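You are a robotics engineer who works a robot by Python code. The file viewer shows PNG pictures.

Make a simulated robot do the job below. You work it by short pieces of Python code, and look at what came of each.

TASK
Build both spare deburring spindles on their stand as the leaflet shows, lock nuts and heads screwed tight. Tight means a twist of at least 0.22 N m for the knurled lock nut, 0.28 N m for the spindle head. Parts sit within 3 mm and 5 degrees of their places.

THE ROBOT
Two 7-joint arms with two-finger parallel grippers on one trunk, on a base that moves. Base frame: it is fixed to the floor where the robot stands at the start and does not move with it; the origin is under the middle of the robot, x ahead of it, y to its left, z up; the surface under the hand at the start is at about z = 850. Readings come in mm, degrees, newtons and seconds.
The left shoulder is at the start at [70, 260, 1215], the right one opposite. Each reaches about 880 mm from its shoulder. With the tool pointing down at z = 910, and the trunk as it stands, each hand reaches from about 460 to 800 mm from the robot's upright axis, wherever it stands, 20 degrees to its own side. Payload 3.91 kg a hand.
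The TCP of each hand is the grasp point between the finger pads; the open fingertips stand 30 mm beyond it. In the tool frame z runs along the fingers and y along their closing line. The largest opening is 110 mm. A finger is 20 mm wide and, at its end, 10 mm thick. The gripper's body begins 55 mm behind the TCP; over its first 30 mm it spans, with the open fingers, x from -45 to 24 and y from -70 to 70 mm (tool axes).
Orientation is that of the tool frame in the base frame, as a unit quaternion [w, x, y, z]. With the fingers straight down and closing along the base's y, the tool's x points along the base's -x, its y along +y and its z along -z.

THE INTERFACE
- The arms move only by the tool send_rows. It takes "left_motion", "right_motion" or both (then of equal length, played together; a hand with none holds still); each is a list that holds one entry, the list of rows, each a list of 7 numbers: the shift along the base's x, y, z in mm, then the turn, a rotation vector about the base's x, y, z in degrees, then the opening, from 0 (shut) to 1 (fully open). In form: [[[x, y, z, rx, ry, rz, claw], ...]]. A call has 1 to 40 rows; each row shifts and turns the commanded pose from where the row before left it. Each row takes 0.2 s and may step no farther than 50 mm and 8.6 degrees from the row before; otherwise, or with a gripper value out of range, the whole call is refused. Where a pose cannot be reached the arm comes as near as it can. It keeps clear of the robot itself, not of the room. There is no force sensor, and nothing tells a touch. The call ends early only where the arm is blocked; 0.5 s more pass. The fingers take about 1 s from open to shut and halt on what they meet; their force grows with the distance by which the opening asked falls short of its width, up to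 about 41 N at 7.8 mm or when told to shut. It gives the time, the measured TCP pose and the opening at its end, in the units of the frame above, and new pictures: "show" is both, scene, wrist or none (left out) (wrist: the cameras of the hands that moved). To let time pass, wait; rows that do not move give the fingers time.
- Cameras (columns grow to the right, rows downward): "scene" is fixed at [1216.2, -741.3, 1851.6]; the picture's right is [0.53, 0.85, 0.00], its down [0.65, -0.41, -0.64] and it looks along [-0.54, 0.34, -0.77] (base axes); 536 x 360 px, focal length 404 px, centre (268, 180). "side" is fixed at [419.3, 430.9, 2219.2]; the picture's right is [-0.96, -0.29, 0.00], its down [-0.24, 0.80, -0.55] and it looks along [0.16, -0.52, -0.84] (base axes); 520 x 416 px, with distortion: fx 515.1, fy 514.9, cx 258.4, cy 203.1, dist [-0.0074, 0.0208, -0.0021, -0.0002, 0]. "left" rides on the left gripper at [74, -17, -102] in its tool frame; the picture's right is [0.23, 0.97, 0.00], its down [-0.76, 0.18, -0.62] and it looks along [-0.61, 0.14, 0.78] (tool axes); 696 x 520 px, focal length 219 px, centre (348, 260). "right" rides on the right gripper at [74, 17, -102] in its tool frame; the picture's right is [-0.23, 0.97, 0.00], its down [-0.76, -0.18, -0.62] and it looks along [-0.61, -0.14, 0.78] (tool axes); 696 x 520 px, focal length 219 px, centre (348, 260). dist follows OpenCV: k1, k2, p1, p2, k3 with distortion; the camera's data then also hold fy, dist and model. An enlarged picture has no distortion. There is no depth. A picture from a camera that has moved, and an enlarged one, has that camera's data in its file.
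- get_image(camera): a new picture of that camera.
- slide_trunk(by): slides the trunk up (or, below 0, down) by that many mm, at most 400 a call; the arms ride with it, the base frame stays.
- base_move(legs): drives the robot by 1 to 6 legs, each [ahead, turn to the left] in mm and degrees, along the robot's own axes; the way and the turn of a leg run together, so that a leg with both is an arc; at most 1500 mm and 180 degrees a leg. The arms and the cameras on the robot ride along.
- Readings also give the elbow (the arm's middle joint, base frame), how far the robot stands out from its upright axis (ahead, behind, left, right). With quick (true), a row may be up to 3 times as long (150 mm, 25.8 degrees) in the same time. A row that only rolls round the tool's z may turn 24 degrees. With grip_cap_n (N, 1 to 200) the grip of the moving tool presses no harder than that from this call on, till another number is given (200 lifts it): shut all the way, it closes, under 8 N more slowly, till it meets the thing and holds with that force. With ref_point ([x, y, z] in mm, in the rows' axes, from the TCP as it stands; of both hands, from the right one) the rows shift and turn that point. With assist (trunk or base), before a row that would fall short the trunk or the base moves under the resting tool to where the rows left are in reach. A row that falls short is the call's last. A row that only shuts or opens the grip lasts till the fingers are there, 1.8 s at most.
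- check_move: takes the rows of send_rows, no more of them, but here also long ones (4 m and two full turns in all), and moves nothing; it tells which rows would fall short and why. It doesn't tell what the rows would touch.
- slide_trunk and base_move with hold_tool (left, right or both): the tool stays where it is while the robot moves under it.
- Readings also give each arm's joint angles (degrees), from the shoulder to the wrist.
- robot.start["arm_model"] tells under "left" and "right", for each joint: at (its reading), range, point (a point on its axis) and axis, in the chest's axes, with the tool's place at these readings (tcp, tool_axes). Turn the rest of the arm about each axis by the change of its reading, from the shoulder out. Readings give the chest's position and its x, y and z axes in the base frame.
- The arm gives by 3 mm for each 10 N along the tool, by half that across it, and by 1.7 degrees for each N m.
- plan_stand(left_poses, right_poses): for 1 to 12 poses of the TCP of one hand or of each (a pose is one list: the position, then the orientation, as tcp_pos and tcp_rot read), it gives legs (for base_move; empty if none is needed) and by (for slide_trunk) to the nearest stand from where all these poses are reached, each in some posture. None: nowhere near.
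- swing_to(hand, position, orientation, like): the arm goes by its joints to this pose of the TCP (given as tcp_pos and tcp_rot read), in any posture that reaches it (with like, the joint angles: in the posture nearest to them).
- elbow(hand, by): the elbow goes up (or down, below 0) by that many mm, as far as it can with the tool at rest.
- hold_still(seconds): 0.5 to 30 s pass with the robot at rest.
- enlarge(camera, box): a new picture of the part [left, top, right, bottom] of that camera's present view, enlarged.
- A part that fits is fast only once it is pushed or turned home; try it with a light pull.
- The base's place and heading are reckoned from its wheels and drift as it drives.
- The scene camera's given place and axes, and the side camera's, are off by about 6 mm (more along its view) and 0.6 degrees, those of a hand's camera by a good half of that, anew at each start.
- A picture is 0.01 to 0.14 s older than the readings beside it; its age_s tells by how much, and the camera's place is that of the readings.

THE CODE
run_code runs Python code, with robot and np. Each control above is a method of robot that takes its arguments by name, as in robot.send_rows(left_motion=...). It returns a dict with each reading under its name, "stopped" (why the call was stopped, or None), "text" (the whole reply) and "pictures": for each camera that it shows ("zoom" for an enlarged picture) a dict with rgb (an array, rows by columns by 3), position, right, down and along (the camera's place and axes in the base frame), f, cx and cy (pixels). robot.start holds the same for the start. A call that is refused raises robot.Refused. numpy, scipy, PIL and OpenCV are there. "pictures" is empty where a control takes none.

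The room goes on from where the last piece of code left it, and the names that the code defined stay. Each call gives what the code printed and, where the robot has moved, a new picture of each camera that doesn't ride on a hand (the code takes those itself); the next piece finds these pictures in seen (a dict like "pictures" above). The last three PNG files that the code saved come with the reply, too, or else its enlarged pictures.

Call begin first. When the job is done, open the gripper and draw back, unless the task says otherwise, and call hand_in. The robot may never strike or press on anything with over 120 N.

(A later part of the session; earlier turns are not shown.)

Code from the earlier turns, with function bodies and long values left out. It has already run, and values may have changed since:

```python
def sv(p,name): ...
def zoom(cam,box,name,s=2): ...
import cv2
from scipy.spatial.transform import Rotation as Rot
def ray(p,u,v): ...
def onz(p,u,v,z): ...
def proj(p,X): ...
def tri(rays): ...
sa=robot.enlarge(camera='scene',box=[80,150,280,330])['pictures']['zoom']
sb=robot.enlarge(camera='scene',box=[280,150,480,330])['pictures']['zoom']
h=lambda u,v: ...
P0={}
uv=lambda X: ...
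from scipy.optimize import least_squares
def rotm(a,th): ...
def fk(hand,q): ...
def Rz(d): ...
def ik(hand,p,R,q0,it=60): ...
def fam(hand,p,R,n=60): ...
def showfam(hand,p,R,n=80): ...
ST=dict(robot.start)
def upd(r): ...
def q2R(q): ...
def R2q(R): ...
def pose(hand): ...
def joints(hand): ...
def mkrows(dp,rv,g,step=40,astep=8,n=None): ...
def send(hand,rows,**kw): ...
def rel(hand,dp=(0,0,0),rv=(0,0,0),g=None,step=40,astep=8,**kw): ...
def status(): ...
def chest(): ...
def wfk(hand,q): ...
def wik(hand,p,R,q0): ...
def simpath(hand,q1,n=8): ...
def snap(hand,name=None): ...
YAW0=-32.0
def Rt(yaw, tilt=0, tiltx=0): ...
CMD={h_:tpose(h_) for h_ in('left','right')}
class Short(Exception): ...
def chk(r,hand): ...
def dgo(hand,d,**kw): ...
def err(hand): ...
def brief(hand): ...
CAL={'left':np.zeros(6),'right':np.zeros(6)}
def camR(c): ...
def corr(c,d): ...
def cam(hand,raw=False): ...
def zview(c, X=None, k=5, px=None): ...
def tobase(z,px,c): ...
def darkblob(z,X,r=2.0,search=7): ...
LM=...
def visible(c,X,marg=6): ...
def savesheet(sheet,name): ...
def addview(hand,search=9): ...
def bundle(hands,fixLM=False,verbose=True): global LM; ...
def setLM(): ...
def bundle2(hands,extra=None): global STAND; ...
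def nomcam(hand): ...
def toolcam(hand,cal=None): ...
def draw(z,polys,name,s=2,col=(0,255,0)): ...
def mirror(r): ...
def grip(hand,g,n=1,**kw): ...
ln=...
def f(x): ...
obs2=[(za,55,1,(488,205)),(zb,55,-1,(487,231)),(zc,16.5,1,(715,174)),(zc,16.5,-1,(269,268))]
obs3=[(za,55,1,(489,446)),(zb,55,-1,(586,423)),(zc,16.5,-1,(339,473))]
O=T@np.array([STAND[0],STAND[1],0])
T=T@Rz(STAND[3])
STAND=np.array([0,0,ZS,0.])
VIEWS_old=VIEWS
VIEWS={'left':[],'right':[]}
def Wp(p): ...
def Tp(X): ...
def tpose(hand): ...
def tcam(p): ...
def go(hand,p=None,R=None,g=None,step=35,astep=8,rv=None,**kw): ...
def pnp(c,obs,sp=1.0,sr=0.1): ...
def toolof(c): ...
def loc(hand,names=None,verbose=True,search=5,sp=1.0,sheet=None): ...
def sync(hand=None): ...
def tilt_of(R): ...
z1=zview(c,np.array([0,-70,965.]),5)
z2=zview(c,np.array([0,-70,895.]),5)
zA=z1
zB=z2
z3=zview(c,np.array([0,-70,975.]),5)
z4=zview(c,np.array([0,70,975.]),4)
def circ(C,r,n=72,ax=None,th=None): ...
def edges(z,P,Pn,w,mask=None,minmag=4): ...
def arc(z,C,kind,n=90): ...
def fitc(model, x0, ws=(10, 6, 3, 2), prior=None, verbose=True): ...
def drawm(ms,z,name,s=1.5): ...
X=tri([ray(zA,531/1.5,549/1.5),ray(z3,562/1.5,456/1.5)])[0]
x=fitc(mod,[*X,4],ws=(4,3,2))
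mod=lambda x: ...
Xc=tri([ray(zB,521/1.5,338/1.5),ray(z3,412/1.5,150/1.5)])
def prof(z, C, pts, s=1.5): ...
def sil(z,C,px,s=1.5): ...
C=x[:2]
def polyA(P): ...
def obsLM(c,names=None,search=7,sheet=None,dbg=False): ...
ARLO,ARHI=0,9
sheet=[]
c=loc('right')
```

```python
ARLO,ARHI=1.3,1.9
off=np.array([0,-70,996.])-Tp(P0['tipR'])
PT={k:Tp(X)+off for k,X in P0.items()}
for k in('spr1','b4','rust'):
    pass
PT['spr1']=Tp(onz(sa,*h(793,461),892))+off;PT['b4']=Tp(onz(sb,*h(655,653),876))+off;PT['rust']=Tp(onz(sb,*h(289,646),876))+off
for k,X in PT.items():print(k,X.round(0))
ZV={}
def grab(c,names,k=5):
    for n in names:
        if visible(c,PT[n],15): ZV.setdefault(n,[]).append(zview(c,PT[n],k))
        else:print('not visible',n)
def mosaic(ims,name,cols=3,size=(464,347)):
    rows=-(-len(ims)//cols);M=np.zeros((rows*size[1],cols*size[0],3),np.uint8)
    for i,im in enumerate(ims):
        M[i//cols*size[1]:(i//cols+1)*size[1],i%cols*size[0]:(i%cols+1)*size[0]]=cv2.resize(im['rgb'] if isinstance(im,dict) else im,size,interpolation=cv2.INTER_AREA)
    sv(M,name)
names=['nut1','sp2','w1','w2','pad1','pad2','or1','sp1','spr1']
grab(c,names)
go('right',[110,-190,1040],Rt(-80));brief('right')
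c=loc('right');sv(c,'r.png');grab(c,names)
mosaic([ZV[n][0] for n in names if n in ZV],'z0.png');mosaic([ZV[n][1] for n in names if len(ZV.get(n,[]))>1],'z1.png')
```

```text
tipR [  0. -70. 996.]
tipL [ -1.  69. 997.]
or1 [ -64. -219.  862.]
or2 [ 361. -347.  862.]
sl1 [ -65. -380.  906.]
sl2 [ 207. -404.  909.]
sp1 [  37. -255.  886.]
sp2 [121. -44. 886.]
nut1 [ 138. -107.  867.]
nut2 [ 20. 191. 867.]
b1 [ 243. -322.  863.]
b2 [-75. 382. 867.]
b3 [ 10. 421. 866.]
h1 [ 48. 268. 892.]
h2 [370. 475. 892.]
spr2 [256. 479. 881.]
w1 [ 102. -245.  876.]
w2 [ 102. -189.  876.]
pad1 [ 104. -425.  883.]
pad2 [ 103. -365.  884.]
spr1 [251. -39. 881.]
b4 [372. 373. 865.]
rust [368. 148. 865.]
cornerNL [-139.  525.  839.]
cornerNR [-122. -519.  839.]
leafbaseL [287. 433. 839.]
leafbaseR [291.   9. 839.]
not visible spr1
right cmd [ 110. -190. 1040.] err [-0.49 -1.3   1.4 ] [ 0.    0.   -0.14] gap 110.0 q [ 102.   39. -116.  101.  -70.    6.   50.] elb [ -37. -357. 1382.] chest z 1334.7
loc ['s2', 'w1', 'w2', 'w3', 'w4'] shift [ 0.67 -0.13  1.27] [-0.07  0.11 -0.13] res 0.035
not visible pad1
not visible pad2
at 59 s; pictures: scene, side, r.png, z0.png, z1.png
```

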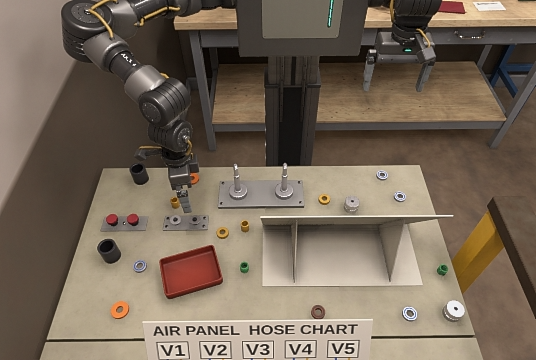

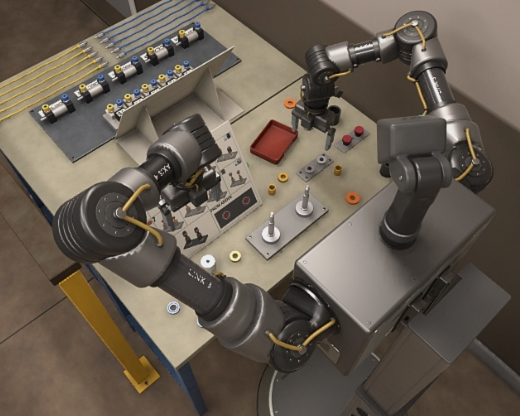

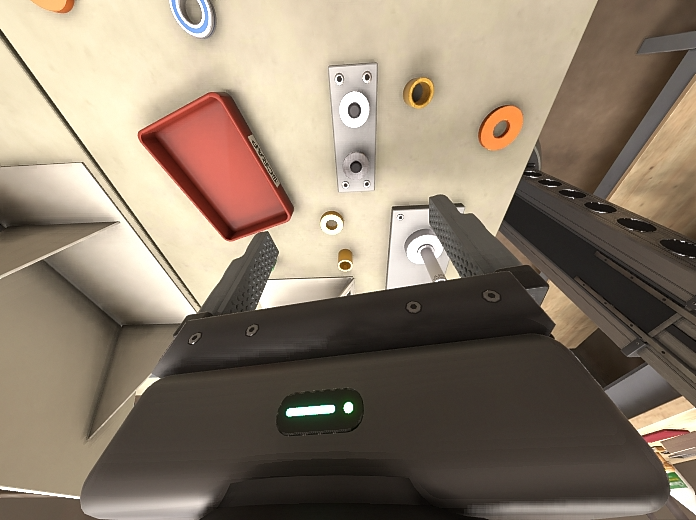

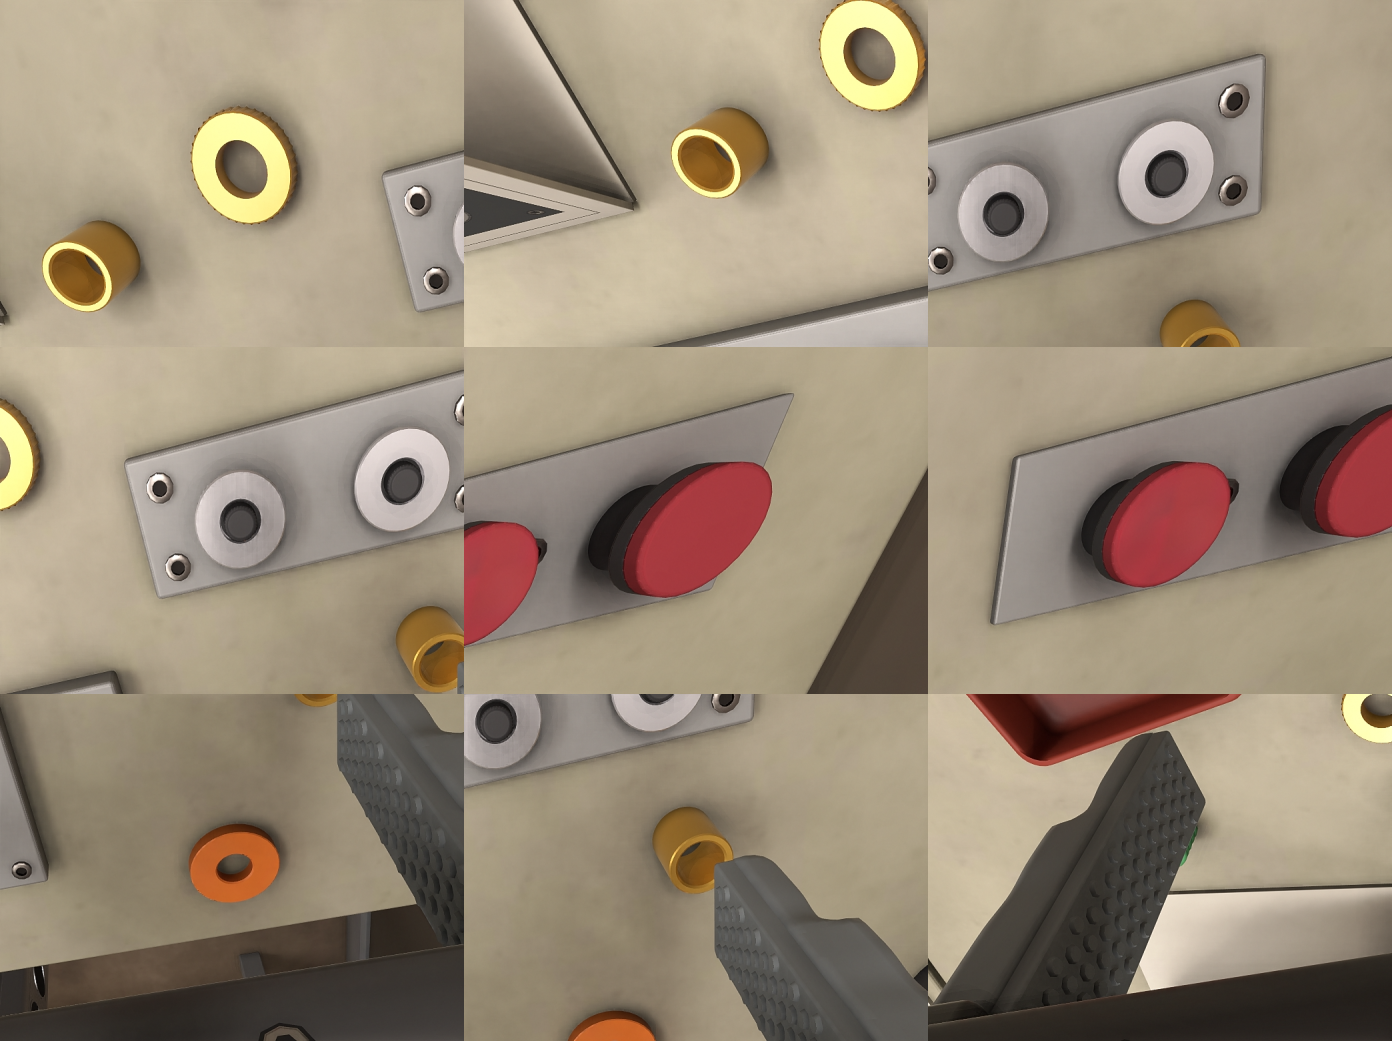

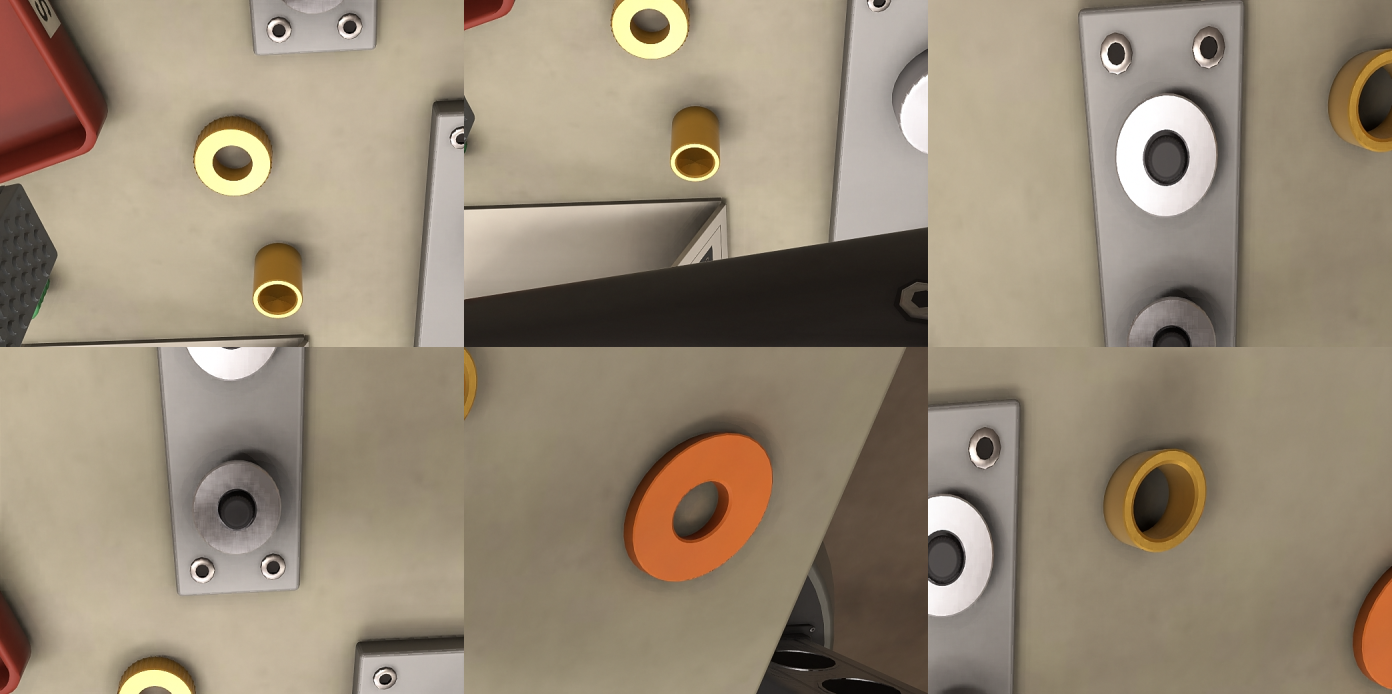

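```python
def ortho(z,C,half,res=0.2,ax=None):
    s=np.arange(-half,half+1e-6,res);xx,yy=np.meshgrid(s,s);P=np.stack([xx,yy,0*xx],-1)
    if ax is not None:P=P@Rot.from_rotvec(np.radians([ax[0],ax[1],0])).as_matrix().T
    G=proj(z,P+np.array(C))-.5
    return cv2.remap(z['rgb'],G[...,0].astype(np.float32),G[...,1].astype(np.float32),cv2.INTER_LINEAR,borderMode=cv2.BORDER_REPLICATE),s
def hough(z,C,radii,search=12,res=0.25,ax=None):
    im,s=ortho(z,C,max(radii)+search+2,res,ax);im=cv2.GaussianBlur(im.astype(np.float32),(0,0),1.5)
    gx=cv2.Sobel(im,cv2.CV_32F,1,0);gy=cv2.Sobel(im,cv2.CV_32F,0,1)
    Jxx=(gx*gx).sum(2);Jyy=(gy*gy).sum(2);Jxy=(gx*gy).sum(2);m=np.sqrt(Jxx+Jyy)+1e-3;w=np.minimum(m,60)/(m*m)
    n=int(max(radii)/res)+3;k=np.arange(-n,n+1)*res;kx,ky=np.meshgrid(k,k);rr=np.hypot(kx,ky)+1e-6
    K=sum(np.exp(-0.5*((rr-r)/0.3)**2)/r for r in radii)
    F=lambda a,b:cv2.filter2D((a*w).astype(np.float32),-1,(K*b).astype(np.float32))
    A=F(Jxx,kx*kx/rr**2)+F(Jyy,ky*ky/rr**2)+F(Jxy,2*kx*ky/rr**2)
    xx,yy=np.meshgrid(s,s);A[np.hypot(xx,yy)>search]=-1e9
    iy,ix=np.unravel_index(A.argmax(),A.shape);d=np.array([s[ix],s[iy],0])
    if ax is not None:d=Rot.from_rotvec(np.radians([ax[0],ax[1],0])).as_matrix()@d
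    return np.array(C)+d
DIM={}
def meas2(n,ro,ri,views=None,h=None):
    zs=views or ZV[n];C=PT[n].copy()
    Cs=[hough(z,C,[ro,ri] if ri else [ro]) for z in zs]
    X,e=tri([ray(z,*proj(z,c_)) for z,c_ in zip(zs,Cs)])
    mod=lambda x:[(z,x[:3],x[3],('far',80)) for z in zs]+[(z,x[:3],x[3],('near',100)) for z in zs]+([(z,x[:3],x[4],'all') for z in zs] if ri else [])
    print(n,end=' ');x=fitc(mod,[*X,ro,ri or 0],ws=(6,4,3,2));PT[n]=x[:3].copy()
    return x,[drawm(mod(x),z,None,1) for z in zs]
ims=[]
for n,ro,ri in[('nut1',17,8.3),('sp2',12,9.3),('w1',15,7),('w2',15,7),('or1',23,9),('sp1',12,9.3)]:
    x,im=meas2(n,ro,ri);ims+=im
mosaic(ims,'z0.png',4,(400,300))
```

```text
nut1 fit [ 137.68 -110.03  863.13   16.48    8.82] inl 0.92 med 0.08
sp2 fit [121.42 -46.16 881.21  11.48   9.49] inl 0.92 med 0.14
w1 fit [  99.98 -247.98  871.86   15.48    7.25] inl 0.89 med 0.08
w2 fit [  99.98 -191.99  871.92   15.49    7.23] inl 0.71 med 0.11
or1 fit [ -66.78 -220.65  857.92   21.89    8.74] inl 0.78 med 0.21
sp1 fit [  35.17 -258.49  880.62   11.71    9.17] inl 0.58 med 0.45
at 59 s; pictures: z0.png
```

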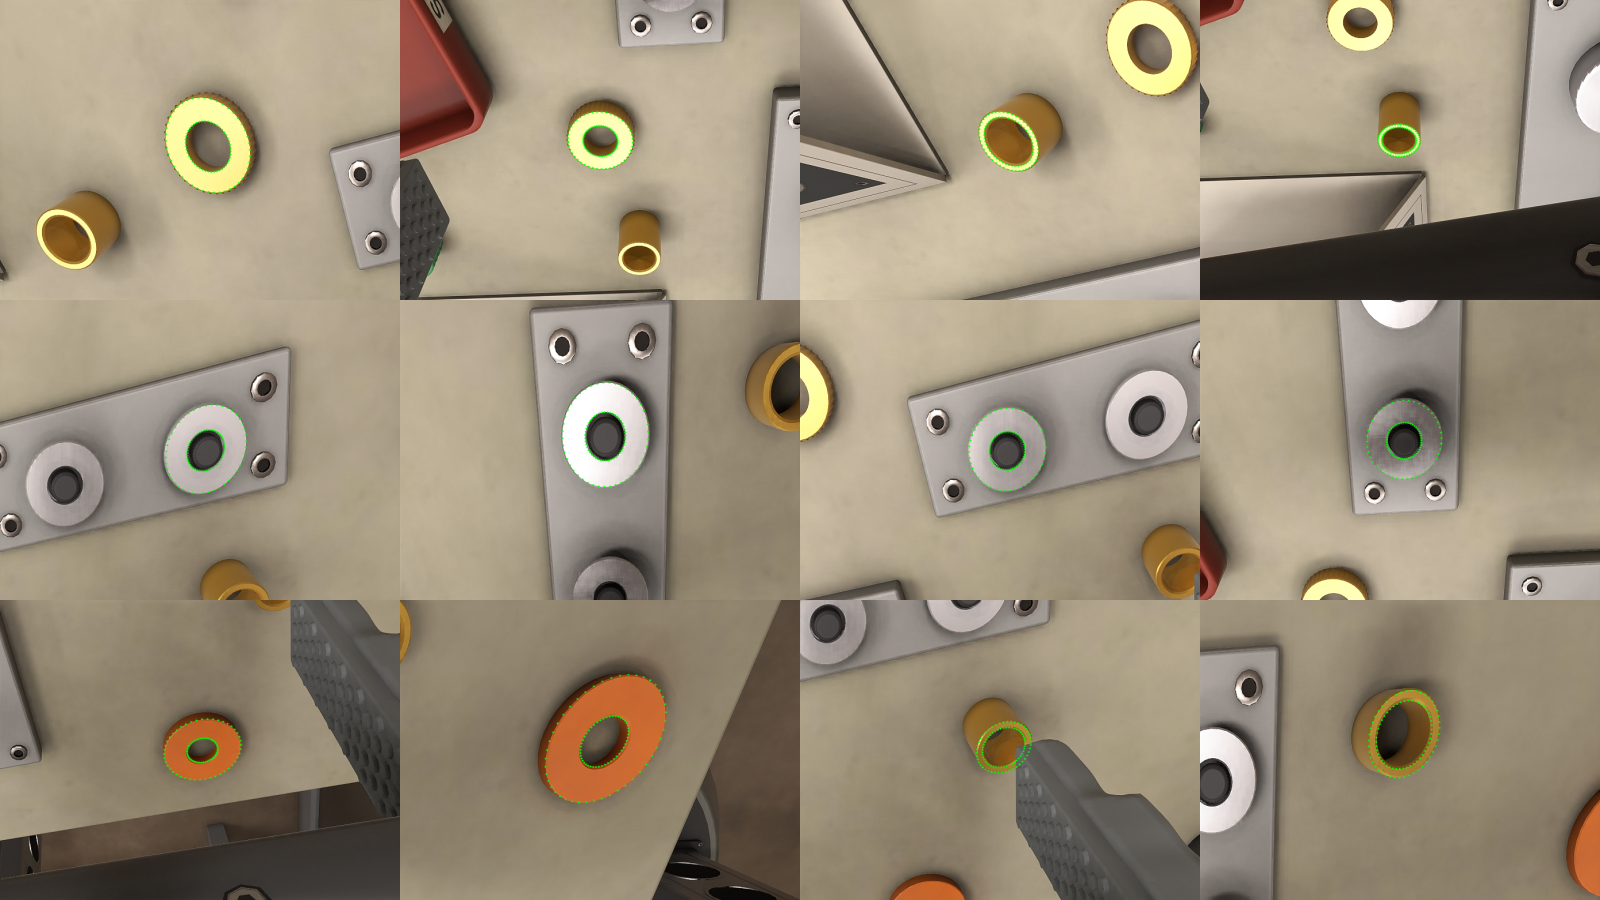

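```python
ZT=853.0
go('right',[0,-240,1200],Rt(0));brief('right')
sheet=[]
def addview(hand,search=9):
    c0=cam(hand,raw=True);o=obsLM(corr(c0,CAL[hand]),search=search,sheet=sheet)
    VIEWS[hand].append(dict(c=c0,obs=o,cmd=CMD[hand],meas=tpose(hand)));brief(hand);return o
go('left',[0,150,1120],Rt(0));addview('left')
for p,R in [([-10,60,1070],Rt(0)),([0,100,1070],Rt(45)),([0,80,1080],Rt(90)),([0,60,1100],Rt(90,20)),([-10,110,1080],Rt(90,-20)),([0,60,1080],Rt(140)),([-20,60,1080],Rt(20,0,-20)),([-20,40,1090],Rt(-45,-15,0)),([-10,40,1080],Rt(-95)),([20,30,1090],Rt(-150))]:
    go('left',p,R);addview('left')
savesheet(sheet,'sheet.png')
S0=STAND.copy();bundle2(['left']);print(STAND-S0);STAND=S0;setLM()
```

```text
ELBOW NEAR WALL [-151. -424. 1500.]
right cmd [   0. -240. 1200.] err [-0.8  -1.13  0.6 ] [-0.25  0.05  0.04] gap 110.0 q [ 134.   52. -124.  127.  -77.   22.  -21.] elb [-151. -424. 1500.] chest z 1337.6
left cmd [   0.  150. 1120.] err [ 3.29  1.4  -0.5 ] [ 0.06 -0.22 -0.22] gap 109.9 q [ 119.    1. -117.  116.  -55.   16.   22.] elb [  -7.  358. 1505.] chest z 1334.9
left cmd [ -10.   60. 1070.] err [ 2.05  2.08 -0.5 ] [ 0.06 -0.22 -0.22] gap 109.9 q [ 112.  -13. -118.  103.  -54.   14.   25.] elb [  -2.  267. 1463.] chest z 1333.8
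left cmd [   0.  100. 1070.] err [ 1.04  1.3  -1.  ] [-0.09 -0.07  0.05] gap 109.9 q [ 109.   -6. -115.  107.  -59.   11.   67.] elb [  16.  316. 1448.] chest z 1333.9
left cmd [   0.   80. 1080.] err [1.18 1.18 1.5 ] [ 0.04 -0.16  0.35] gap 109.9 q [ 107.   -7. -109.  104.  -66.   12.  111.] elb [  14.  305. 1436.] chest z 1334.5
left cmd [   0.   60. 1100.] err [0.66 3.6  0.2 ] [-0.37  0.04  0.22] gap 109.9 q [ 110.  -24. -111.   84.  -83.   26.  102.] elb [ -25.  201. 1437.] chest z 1334.1
left cmd [ -10.  110. 1080.] err [1.17 1.15 0.1 ] [-0.17 -0.07 -0.08] gap 109.9 q [ 100.   12. -105.  120.  -54.   -4.  107.] elb [  29.  423. 1396.] chest z 1335.2
left cmd [   0.   60. 1080.] err [1.58 0.64 0.6 ] [0.24 0.21 0.01] gap 109.9 q [ 103.   -9. -104.   99.  -72.   11.  158.] elb [  18.  288. 1412.] chest z 1334.3
left cmd [ -20.   60. 1080.] err [-0.49  2.1   0.2 ] [-0.06 -0.22 -0.02] gap 109.9 q [ 108.   -1. -112.  119.  -49.  -10.   47.] elb [  18.  342. 1439.] chest z 1333.7
left cmd [ -20.   40. 1090.] err [-0.37  1.26  0.5 ] [ 0.09 -0.16  0.36] gap 109.9 q [ 114.  -22. -119.   88.  -59.   37.  -26.] elb [ -27.  212. 1464.] chest z 1334.1
left cmd [ -10.   40. 1080.] err [0.09 0.04 0.7 ] [-0.1   0.06  0.07] gap 109.9 q [ 115.  -16. -118.  100.  -51.   18.  -68.] elb [ -13.  248. 1472.] chest z 1334.9
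left cmd [  20.   30. 1090.] err [1.33 0.41 0.1 ] [-0.02  0.26  0.02] gap 109.9 q [ 116.  -17. -119.   93.  -52.   23. -129.] elb [ -19.  239. 1473.] chest z 1334.5
left [ 1.    1.38  2.91 -0.06  0.22  0.06] sd [0.28 0.59 0.66 0.03 0.09 0.1 ]
stand [  0.03  -0.07 865.28  -0.25] [0.26 0.18 0.86 0.13]
rms px 0.02318380304655321 0.09086953362535155 pose noise [0.57 0.5  0.56 0.03 0.04 0.05]
[ 0.03 -0.07 -1.57 -0.25]
at 85 s; pictures: scene, side, sheet.png
```

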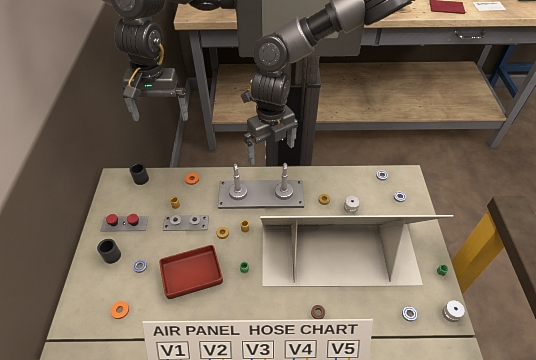

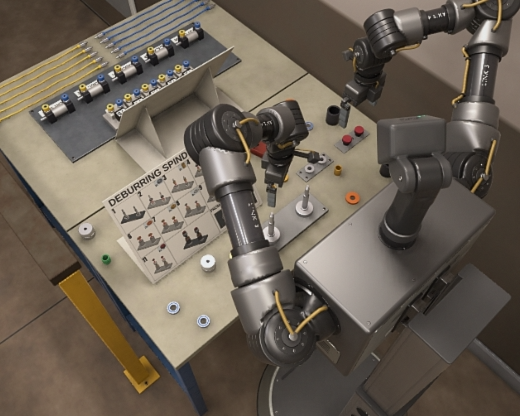

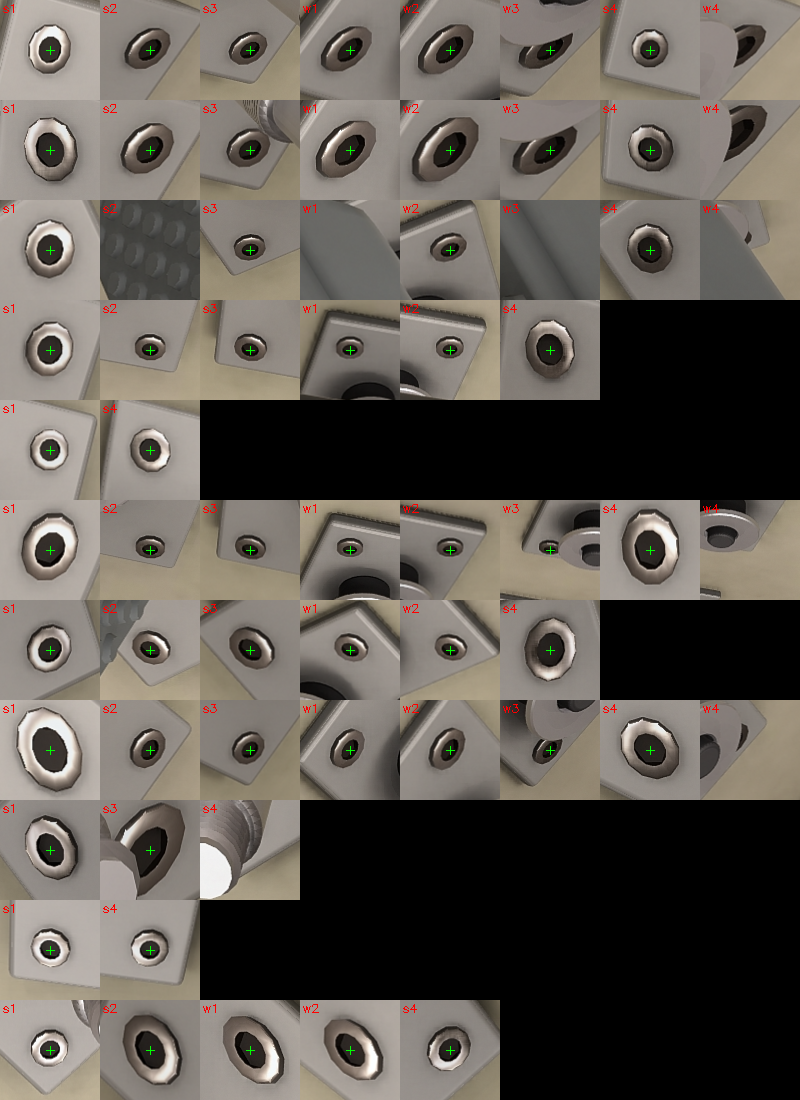

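```python
go('left',[0,130,1090],rv=(0,0,150));
go('left',[-10,300,1040],Rt(0));brief('left')
tc=toolcam('left');za=zview(tc,np.array([0,55,20.]),6);zb=zview(tc,np.array([0,-55,20.]),6)
ims=[]
for z,sg in((za,1),(zb,-1)):
    y=55.8*sg;ims.append(draw(z,[ln([9.8,y,29.4],[-9.8,y,29.4]),ln([9.8,y,29.4],[9.8,y,0]),ln([-9.8,y,29.4],[-9.8,y,0])],None,1))
sv(np.hstack(ims),'z0.png')
c=loc('left');sv(c,'l.png')
names=['nut2','h1','b2','b3'];grab(c,names)
```

```text
left cmd [ -10.  300. 1040.] err [-0.18  0.79 -0.2 ] [0.05 0.25 0.04] gap 109.9 q [ 103.   26. -116.  128.  -67.   -3.   10.] elb [   2.  517. 1400.] chest z 1332.6
loc ['s1', 's2', 's4'] shift [-1.65  0.    0.51] [-0.02  0.14 -0.12] res 0.009
at 91 s; pictures: scene, side, z0.png, l.png
```

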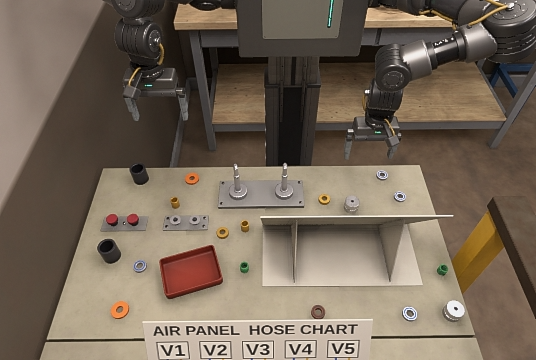

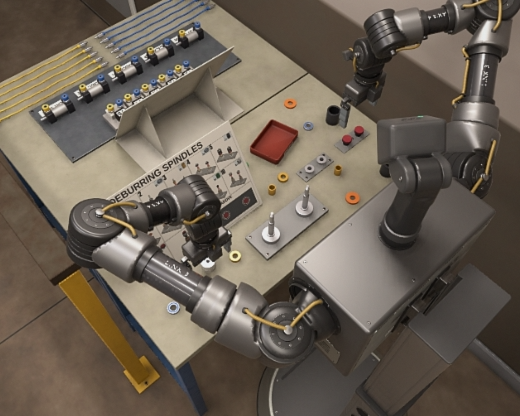

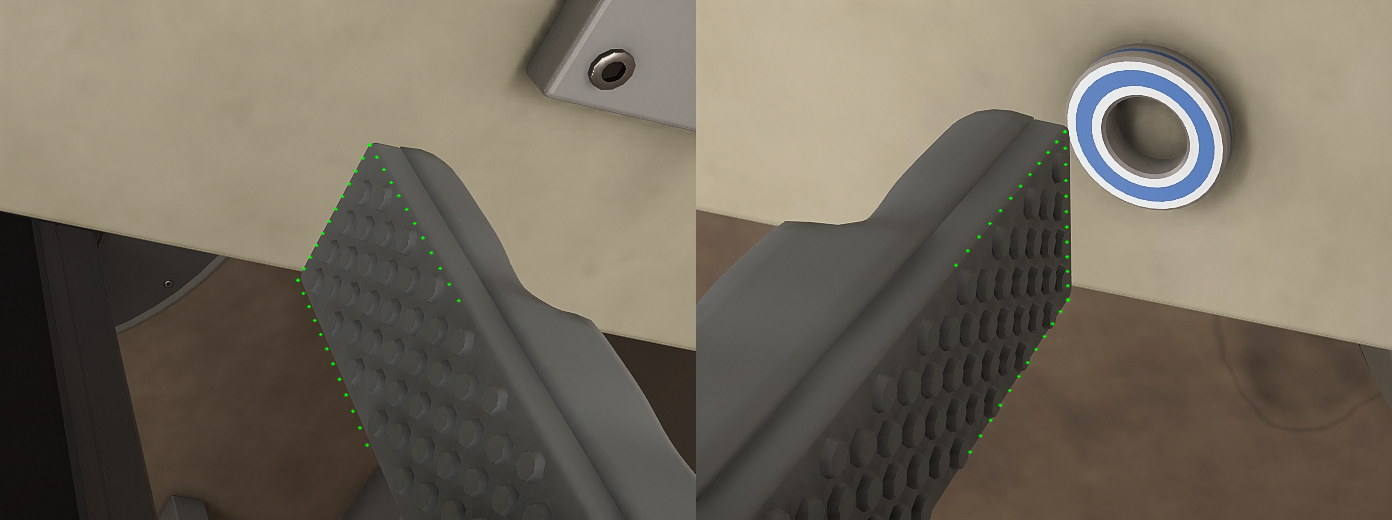

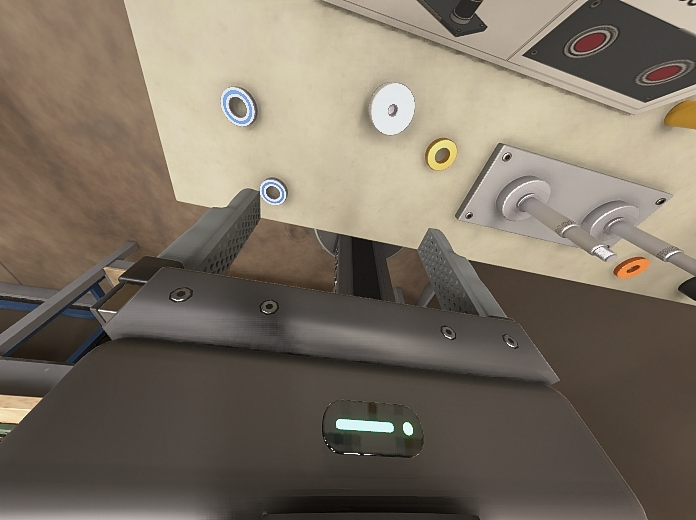

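```python
T_old=Rz(YAW0)
for v in VIEWS_old['right']:
    c0=dict(v['c']);c0['position']=Tp(T_old@c0['position'])
    for k in('right','down','along'):c0[k]=T.T@T_old@c0[k]
    VIEWS['right'].append(dict(c=c0,obs=v['obs']))
tcl=toolcam('left');tcr=toolcam('right')
FO={'left':[(tobase(za,(371.5,143),tcl),[9.7,55.8]),(tobase(za,(301,275.5),tcl),[-9.7,55.8]),(tobase(zb,(1067.5-696,126),tcl),[9.7,-55.8]),(tobase(zb,(1071.5-696,293.5),tcl),[-9.7,-55.8])],
'right':[(tobase(z,np.array(px)/1.5,tcr),[x_,sg*(y+.8)]) for x_,ob in((9.7,obs2),(-9.7,obs3)) for z,y,sg,px in ob]}
def extra(cals):
    return np.concatenate([(proj(toolcam(h_,cals[h_]),np.array([*xy,29.5]))-px)/0.25 for h_ in cals for px,xy in FO[h_]])
S0=STAND.copy();bundle2(['left','right'],extra);print(STAND-S0);print(extra(CAL)*.25)
dS=STAND-S0;STAND=S0;setLM()
O=O+T@np.array([dS[0],dS[1],0])+np.array([0,0,dS[2]]);T=T@Rz(dS[3]);sync()
go('left',[0,330,1030],Rt(80));brief('left')
c=loc('left');sv(c,'l.png');grab(c,names)
ims=[]
for n,ro,ri in[('nut2',16.5,8.8),('h1',21,4),('b2',17.5,9),('b3',17.5,9)]:
    x,im=meas2(n,ro,ri);ims+=im
mosaic(ims,'z0.png',4,(400,300))
```

```text
left [ 0.55  1.96  2.5  -0.05  0.32 -0.05] sd [0.13 0.11 0.16 0.03 0.04 0.04]
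right [ 0.52  0.4  -3.25 -0.02 -0.03 -0.19] sd [0.11 0.1  0.16 0.03 0.04 0.04]
stand [  0.14  -0.02 866.19  -0.1 ] [0.12 0.12 0.17 0.04]
rms px 0.01798101522366776 0.09237675312601823 pose noise [0.51 0.43 0.59 0.04 0.05 0.05]
[ 0.14 -0.02 -0.67 -0.1 ]
[-0.31 -0.17 -0.44  0.02  0.35  0.13  0.03 -0.06  0.24  0.18 -0.33  0.06  0.15  0.13 -0.1   0.09  0.09 -0.39 -0.01  0.08  0.05  0.18]
left cmd [   0.  330. 1030.] err [-0.61 -0.86 -0.93] [ 0.1  -0.06  0.09] gap 109.9 q [ 101.   30. -116.  126.  -68.   -4.   83.] elb [  -8.  545. 1387.] chest z 1335.9
no landmarks
nut2 fit [ 22.02 191.74 861.61  16.54   8.89] inl 0.66 med 0.26
h1 fit [ 51.43 269.83 885.32  20.8    4.74] inl 0.42 med 0.51
b2 fit [-71.48 386.35 859.97  16.71   9.58] inl 0.63 med 0.26
b3 fit [ 14.62 424.78 859.91  16.73   9.58] inl 0.61 med 0.24
at 94 s; pictures: scene, side, l.png, z0.png
```

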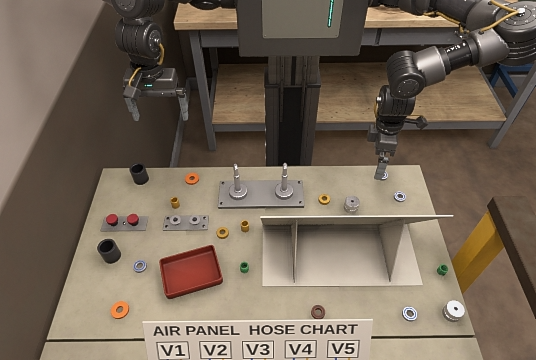

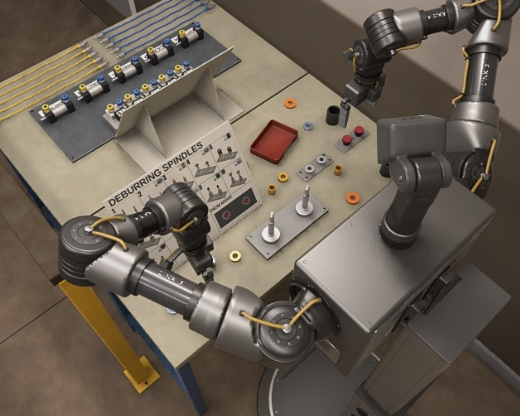

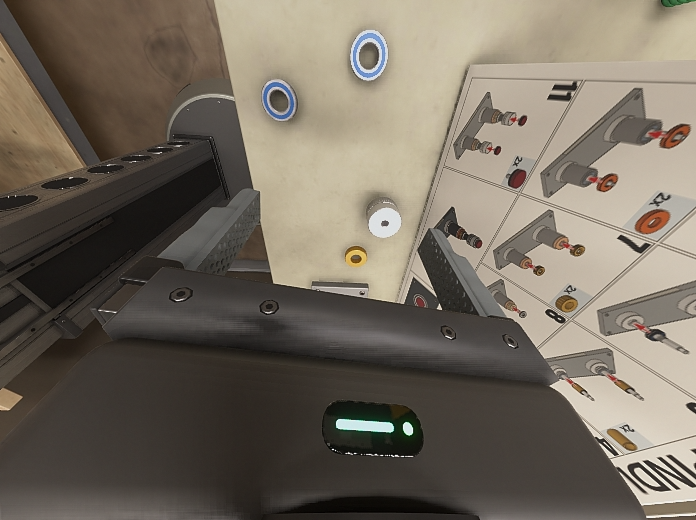

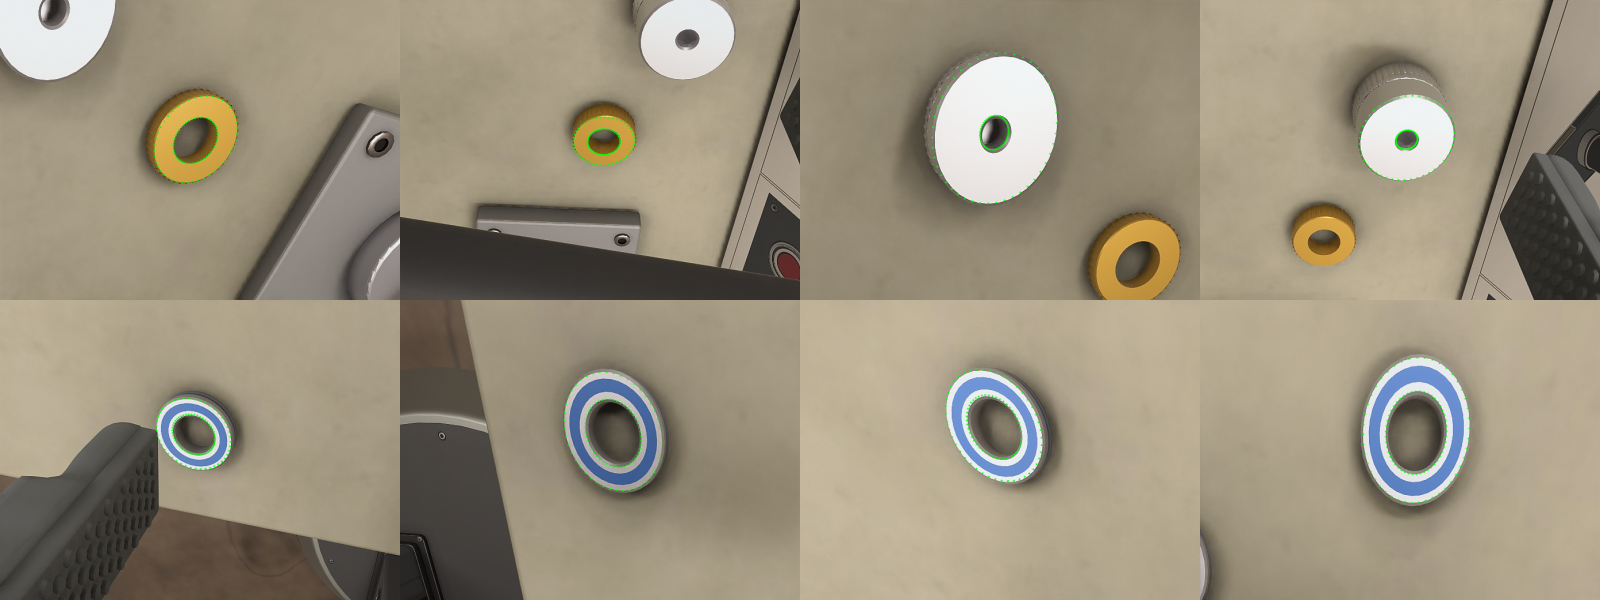

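```python
ZV={}
go('left',[-10,290,1020],Rt(0));c=loc('left');grab(c,['b3','h1','nut2'],6)
go('left',[-30,330,1040],Rt(-70));brief('left');c=loc('left');grab(c,['b3','h1','nut2'],6);sv(c,'l.png')
im,s=ortho(ZV['b3'][0],hough(ZV['b3'][0],PT['b3']+[0,0,1],[16.7,9.6]),20,0.05);sv(im,'z0.png')
def famT(hand,p,R,j3=None):
    # posture with joint 3 near j3
    q=joints(hand);q,ok=wik(hand,Wp(p),T@R,q)
    return q,ok,Tp(wfk(hand,q)[2][3])
for p,R in[([0,424,885],Rt(0,28)),([0,424,885],Rt(-60,28)),([-10,70,915],Rt(0,28)),([-10,-70,915],Rt(0,28)),([-10,-70,1030],Rt(0,28))]:
    print(p,famT('left',p,R))
```

```text
loc ['s1', 's2', 's4'] shift [-0.5   0.4  -0.46] [-0.08  0.05  0.09] res 0.007
left cmd [ -30.  330. 1040.] err [-1.18 -0.78 -1.53] [-0.18 -0.18 -0.05] gap 109.9 q [ 104.   30. -118.  134.  -66.   -6.  -60.] elb [  -7.  541. 1400.] chest z 1335.0
no landmarks
not visible nut2
[0, 424, 885] (array([  71.65,   51.99, -120.78,  123.32,  -33.35,  -56.69,  -41.78]), True, array([-108.34,  658.82, 1240.7 ]))
[0, 424, 885] (array([  72.19,   61.8 , -117.91,  113.6 ,  -23.48,  -14.61, -113.81]), True, array([-155.55,  697.74, 1259.81]))
[-10, 70, 915] (array([  82.27,  -19.8 , -123.18,   99.91,  -77.2 ,  -36.06,   35.68]), True, array([  -3.81,  224.27, 1272.22]))
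[-10, -70, 915] (array([  65.5 ,  -21.  , -103.07,   65.49,  -82.  ,  -46.97,   10.67]), False, array([ -36.91,  213.15, 1187.37]))
[-10, -70, 1030] (array([  93.3 ,  -21.  , -107.22,   83.29,  -82.  ,  -20.02,   30.14]), False, array([  -3.02,  213.63, 1346.29]))
at 99 s; pictures: scene, side, l.png, z0.png
```

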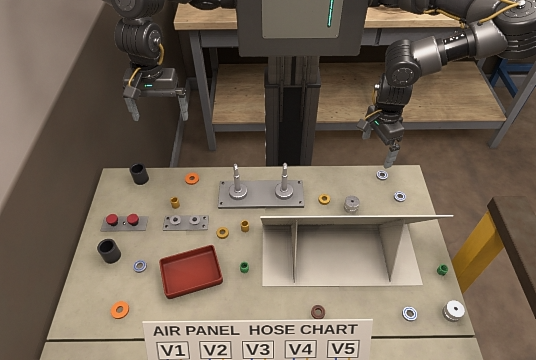

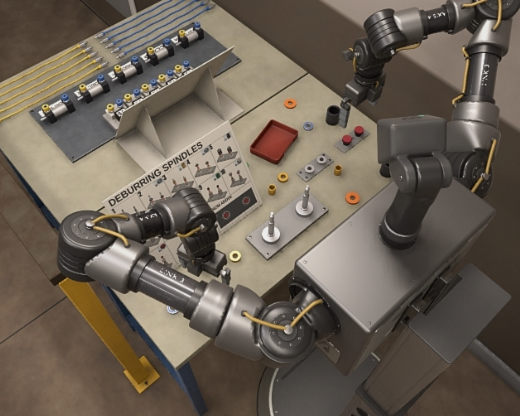

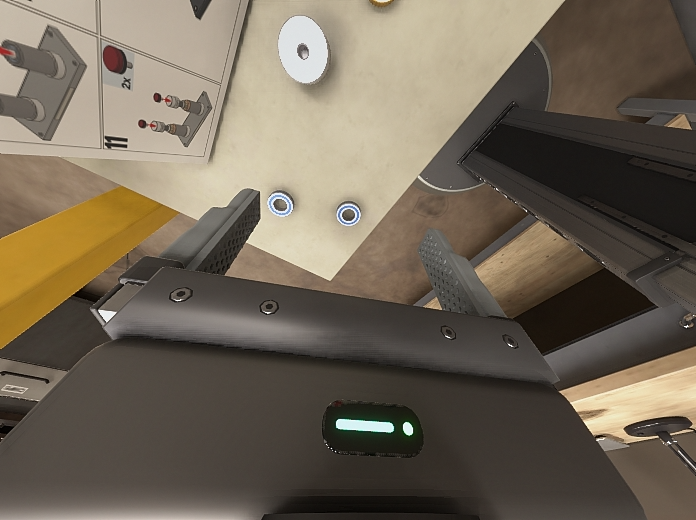

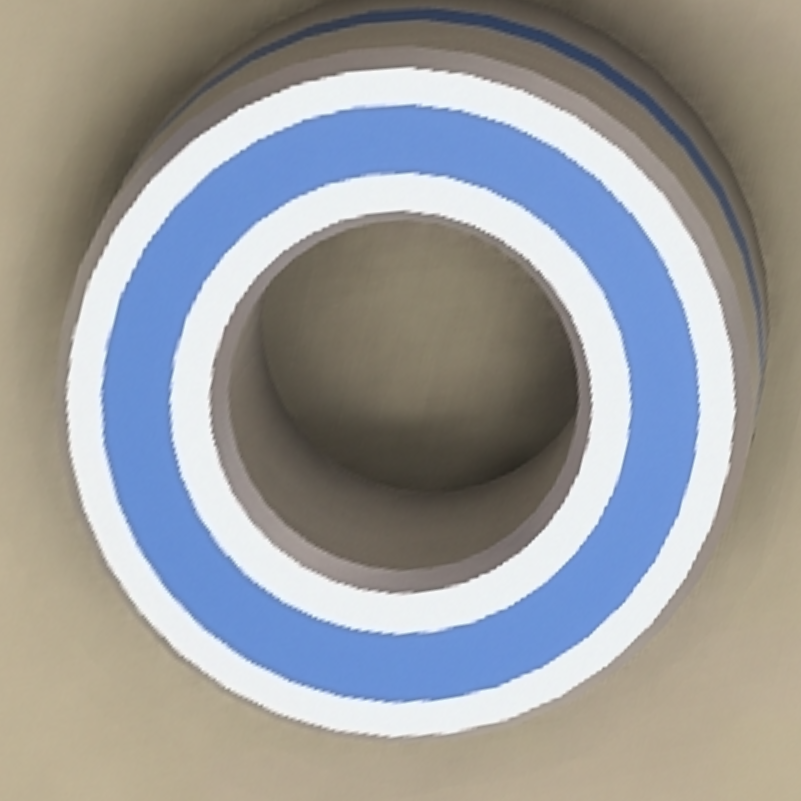

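```python
z=ZV['b3'][0];C=hough(z,PT['b3']+[0,0,1],[16.7,9.6])
mod=lambda x:[(z,[x[0],x[1],861.],r,'all') for r in x[2:6]]
x=fitc(mod,[*C[:2],9.5,11.5,14.9,16.7],ws=(3,2,2));PT['b3']=np.array([x[0],x[1],861.])
SPEC={'b':dict(h=8,ro=17.5,circ=[(0,r,'all') for r in x[2:6].round(2)]),
'nut':dict(h=10,ro=17,circ=[(0,16.5,'all'),(0,8.83,'all')]),
'sp':dict(h=28,ro=12,circ=[(0,11.48,'all'),(0,9.49,'all')]),
'w':dict(h=2.5,ro=15.5,circ=[(0,15.48,'all'),(0,7.24,'all')]),
'or':dict(h=5,ro=22,circ=[(0,21.9,'all'),(0,8.76,'all')])}
OCC=[(0,sv_,r,zt) for sv_ in(70,-70) for r,zt in((8.8,953),(6.8,985),(5.2,996.3))]
def unocc(z,P):
    ok=np.ones(len(P),bool);o=z['position'];d=o-P
    for cx,cy,r,zt in OCC:
        tmax=np.clip((zt-P[:,2])/d[:,2],0,1);pp=P[:,:2]-[cx,cy]
        t=np.clip(-(pp*d[:,:2]).sum(1)/((d[:,:2]**2).sum(1)+1e-9),0,tmax)
        ok&=~((np.linalg.norm(pp+t[:,None]*d[:,:2],axis=1)<r)&(tmax>0))
    if 'fing' in z:
        p,R,g=z['fing'];Pt=(P-p)@R;ot=(o-p)@R
        for t in np.linspace(0.002,0.6,120):
            Q=Pt+(ot-Pt)*t
            ok&=~((np.abs(Q[:,0])<10.5)&(Q[:,2]<30.3)&(np.abs(Q[:,1])>g/2-0.2)&(np.abs(Q[:,1])<g/2+np.where(Q[:,2]>8,11,18)))
    return ok
_edges=edges
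def edges(z,P,Pn,w,mask=None,minmag=4):
    m=unocc(z,P);edges.n=getattr(edges,'n',0)+m.sum();return _edges(z,P,Pn,w,m,minmag)
def axR(ax): return Rot.from_rotvec(np.radians([ax[0],ax[1],0])).as_matrix()
def see(hand,typ,C,c=None,tilt=None,free=False,search=5,zsd=None,name='z0.png',verbose=True,ws=(6,4,3,2)):
    sp=SPEC[typ];c=c or cam(hand);C=np.array(C,float)
    dist=(C-c['position'])@c['along'];px=proj(c,circ(C,sp['ro']+search+4,16));ext=np.ptp(px,axis=0)
    k=float(np.clip(min(696/ext[0],520/ext[1]),1.5,6));z=zview(c,C-[0,0,min(sp['h'],10)/2],k)
    z['fing']=(*toolof(c),ST[hand+'_finger_gap'])
    ax=np.zeros(2) if tilt is None else np.array(tilt,float)
    if search>0:C=hough(z,C,[r for dz,r,a in sp['circ'] if dz==0],search,ax=ax)
    C0=C.copy()
    def mod(x):
        a=x[3:5] if free else ax;n=axR(a)[:,2]
        return [(z,x[:3]+n*dz,r,kind,a) for dz,r,kind in sp['circ']]
    pr=lambda x:np.r_[(x[2]-C0[2])/(zsd or 10),((x[3:5]-ax)/5 if free else [])]
    x=fitc(mod,np.r_[C,ax] if free else C,ws=ws,prior=pr,verbose=verbose)
    im=drawm(mod(x),z,name,1.5 if name else 1);see.im=im;see.z=z
    return x[:3],(x[3:5] if free else ax),c
def intool(c,C,ax=(0,0)):
    p,R=toolof(c);return R.T@(C-p),R.T@axR(ax)[:,2]
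def graspTCP(Ctop,R,zlow,xa=None,yoff=0):
    # TCP so that the finger's lowest corner is at height zlow and the part's axis crosses the tip edge at tool x = xa
    t=R[2,0]   # sin(tilt)
    if xa is None: xa=0 if abs(t)<0.05 else -6*np.sign(t)
    corner=R@np.array([-10*np.sign(t) if abs(t)>0.01 else 0,0,29.7]);e=R@np.array([xa,yoff,29.7])
    return np.array([Ctop[0]-e[0],Ctop[1]-e[1],zlow-corner[2]])
R=Rt(0,28);p=graspTCP(PT['b3'],R,ZT+0.8);print(p)
go('left',p+[0,0,110],Rt(0),g=0.5);go('left',p+[0,0,40],R);brief('left')
C,ax,c=see('left','b',PT['b3']);print(toolof(c)[0],intool(c,C));sv(c,'l.png')
```

```text
fit [ 14.45 424.16   9.54  11.5   14.93  16.68] inl 0.92 med 0.12
[  5.81 424.16 884.72]
left cmd [  5.8 424.2 924.7] err [-0.35 -0.92 -0.35] [ 0.04 -0.21 -0.27] gap 54.7 q [  80.   51. -125.  128.  -42.  -55.  -30.] elb [ -92.  654. 1278.] chest z 1337.4
fit [ 14.07 423.98 860.95] inl 0.91 med 0.09
[  4.62 424.16 923.91] (array([-21.39,   0.17,  59.96]), array([ 0.47, -0.  , -0.88]))
at 103 s; pictures: scene, side, z0.png, l.png
```

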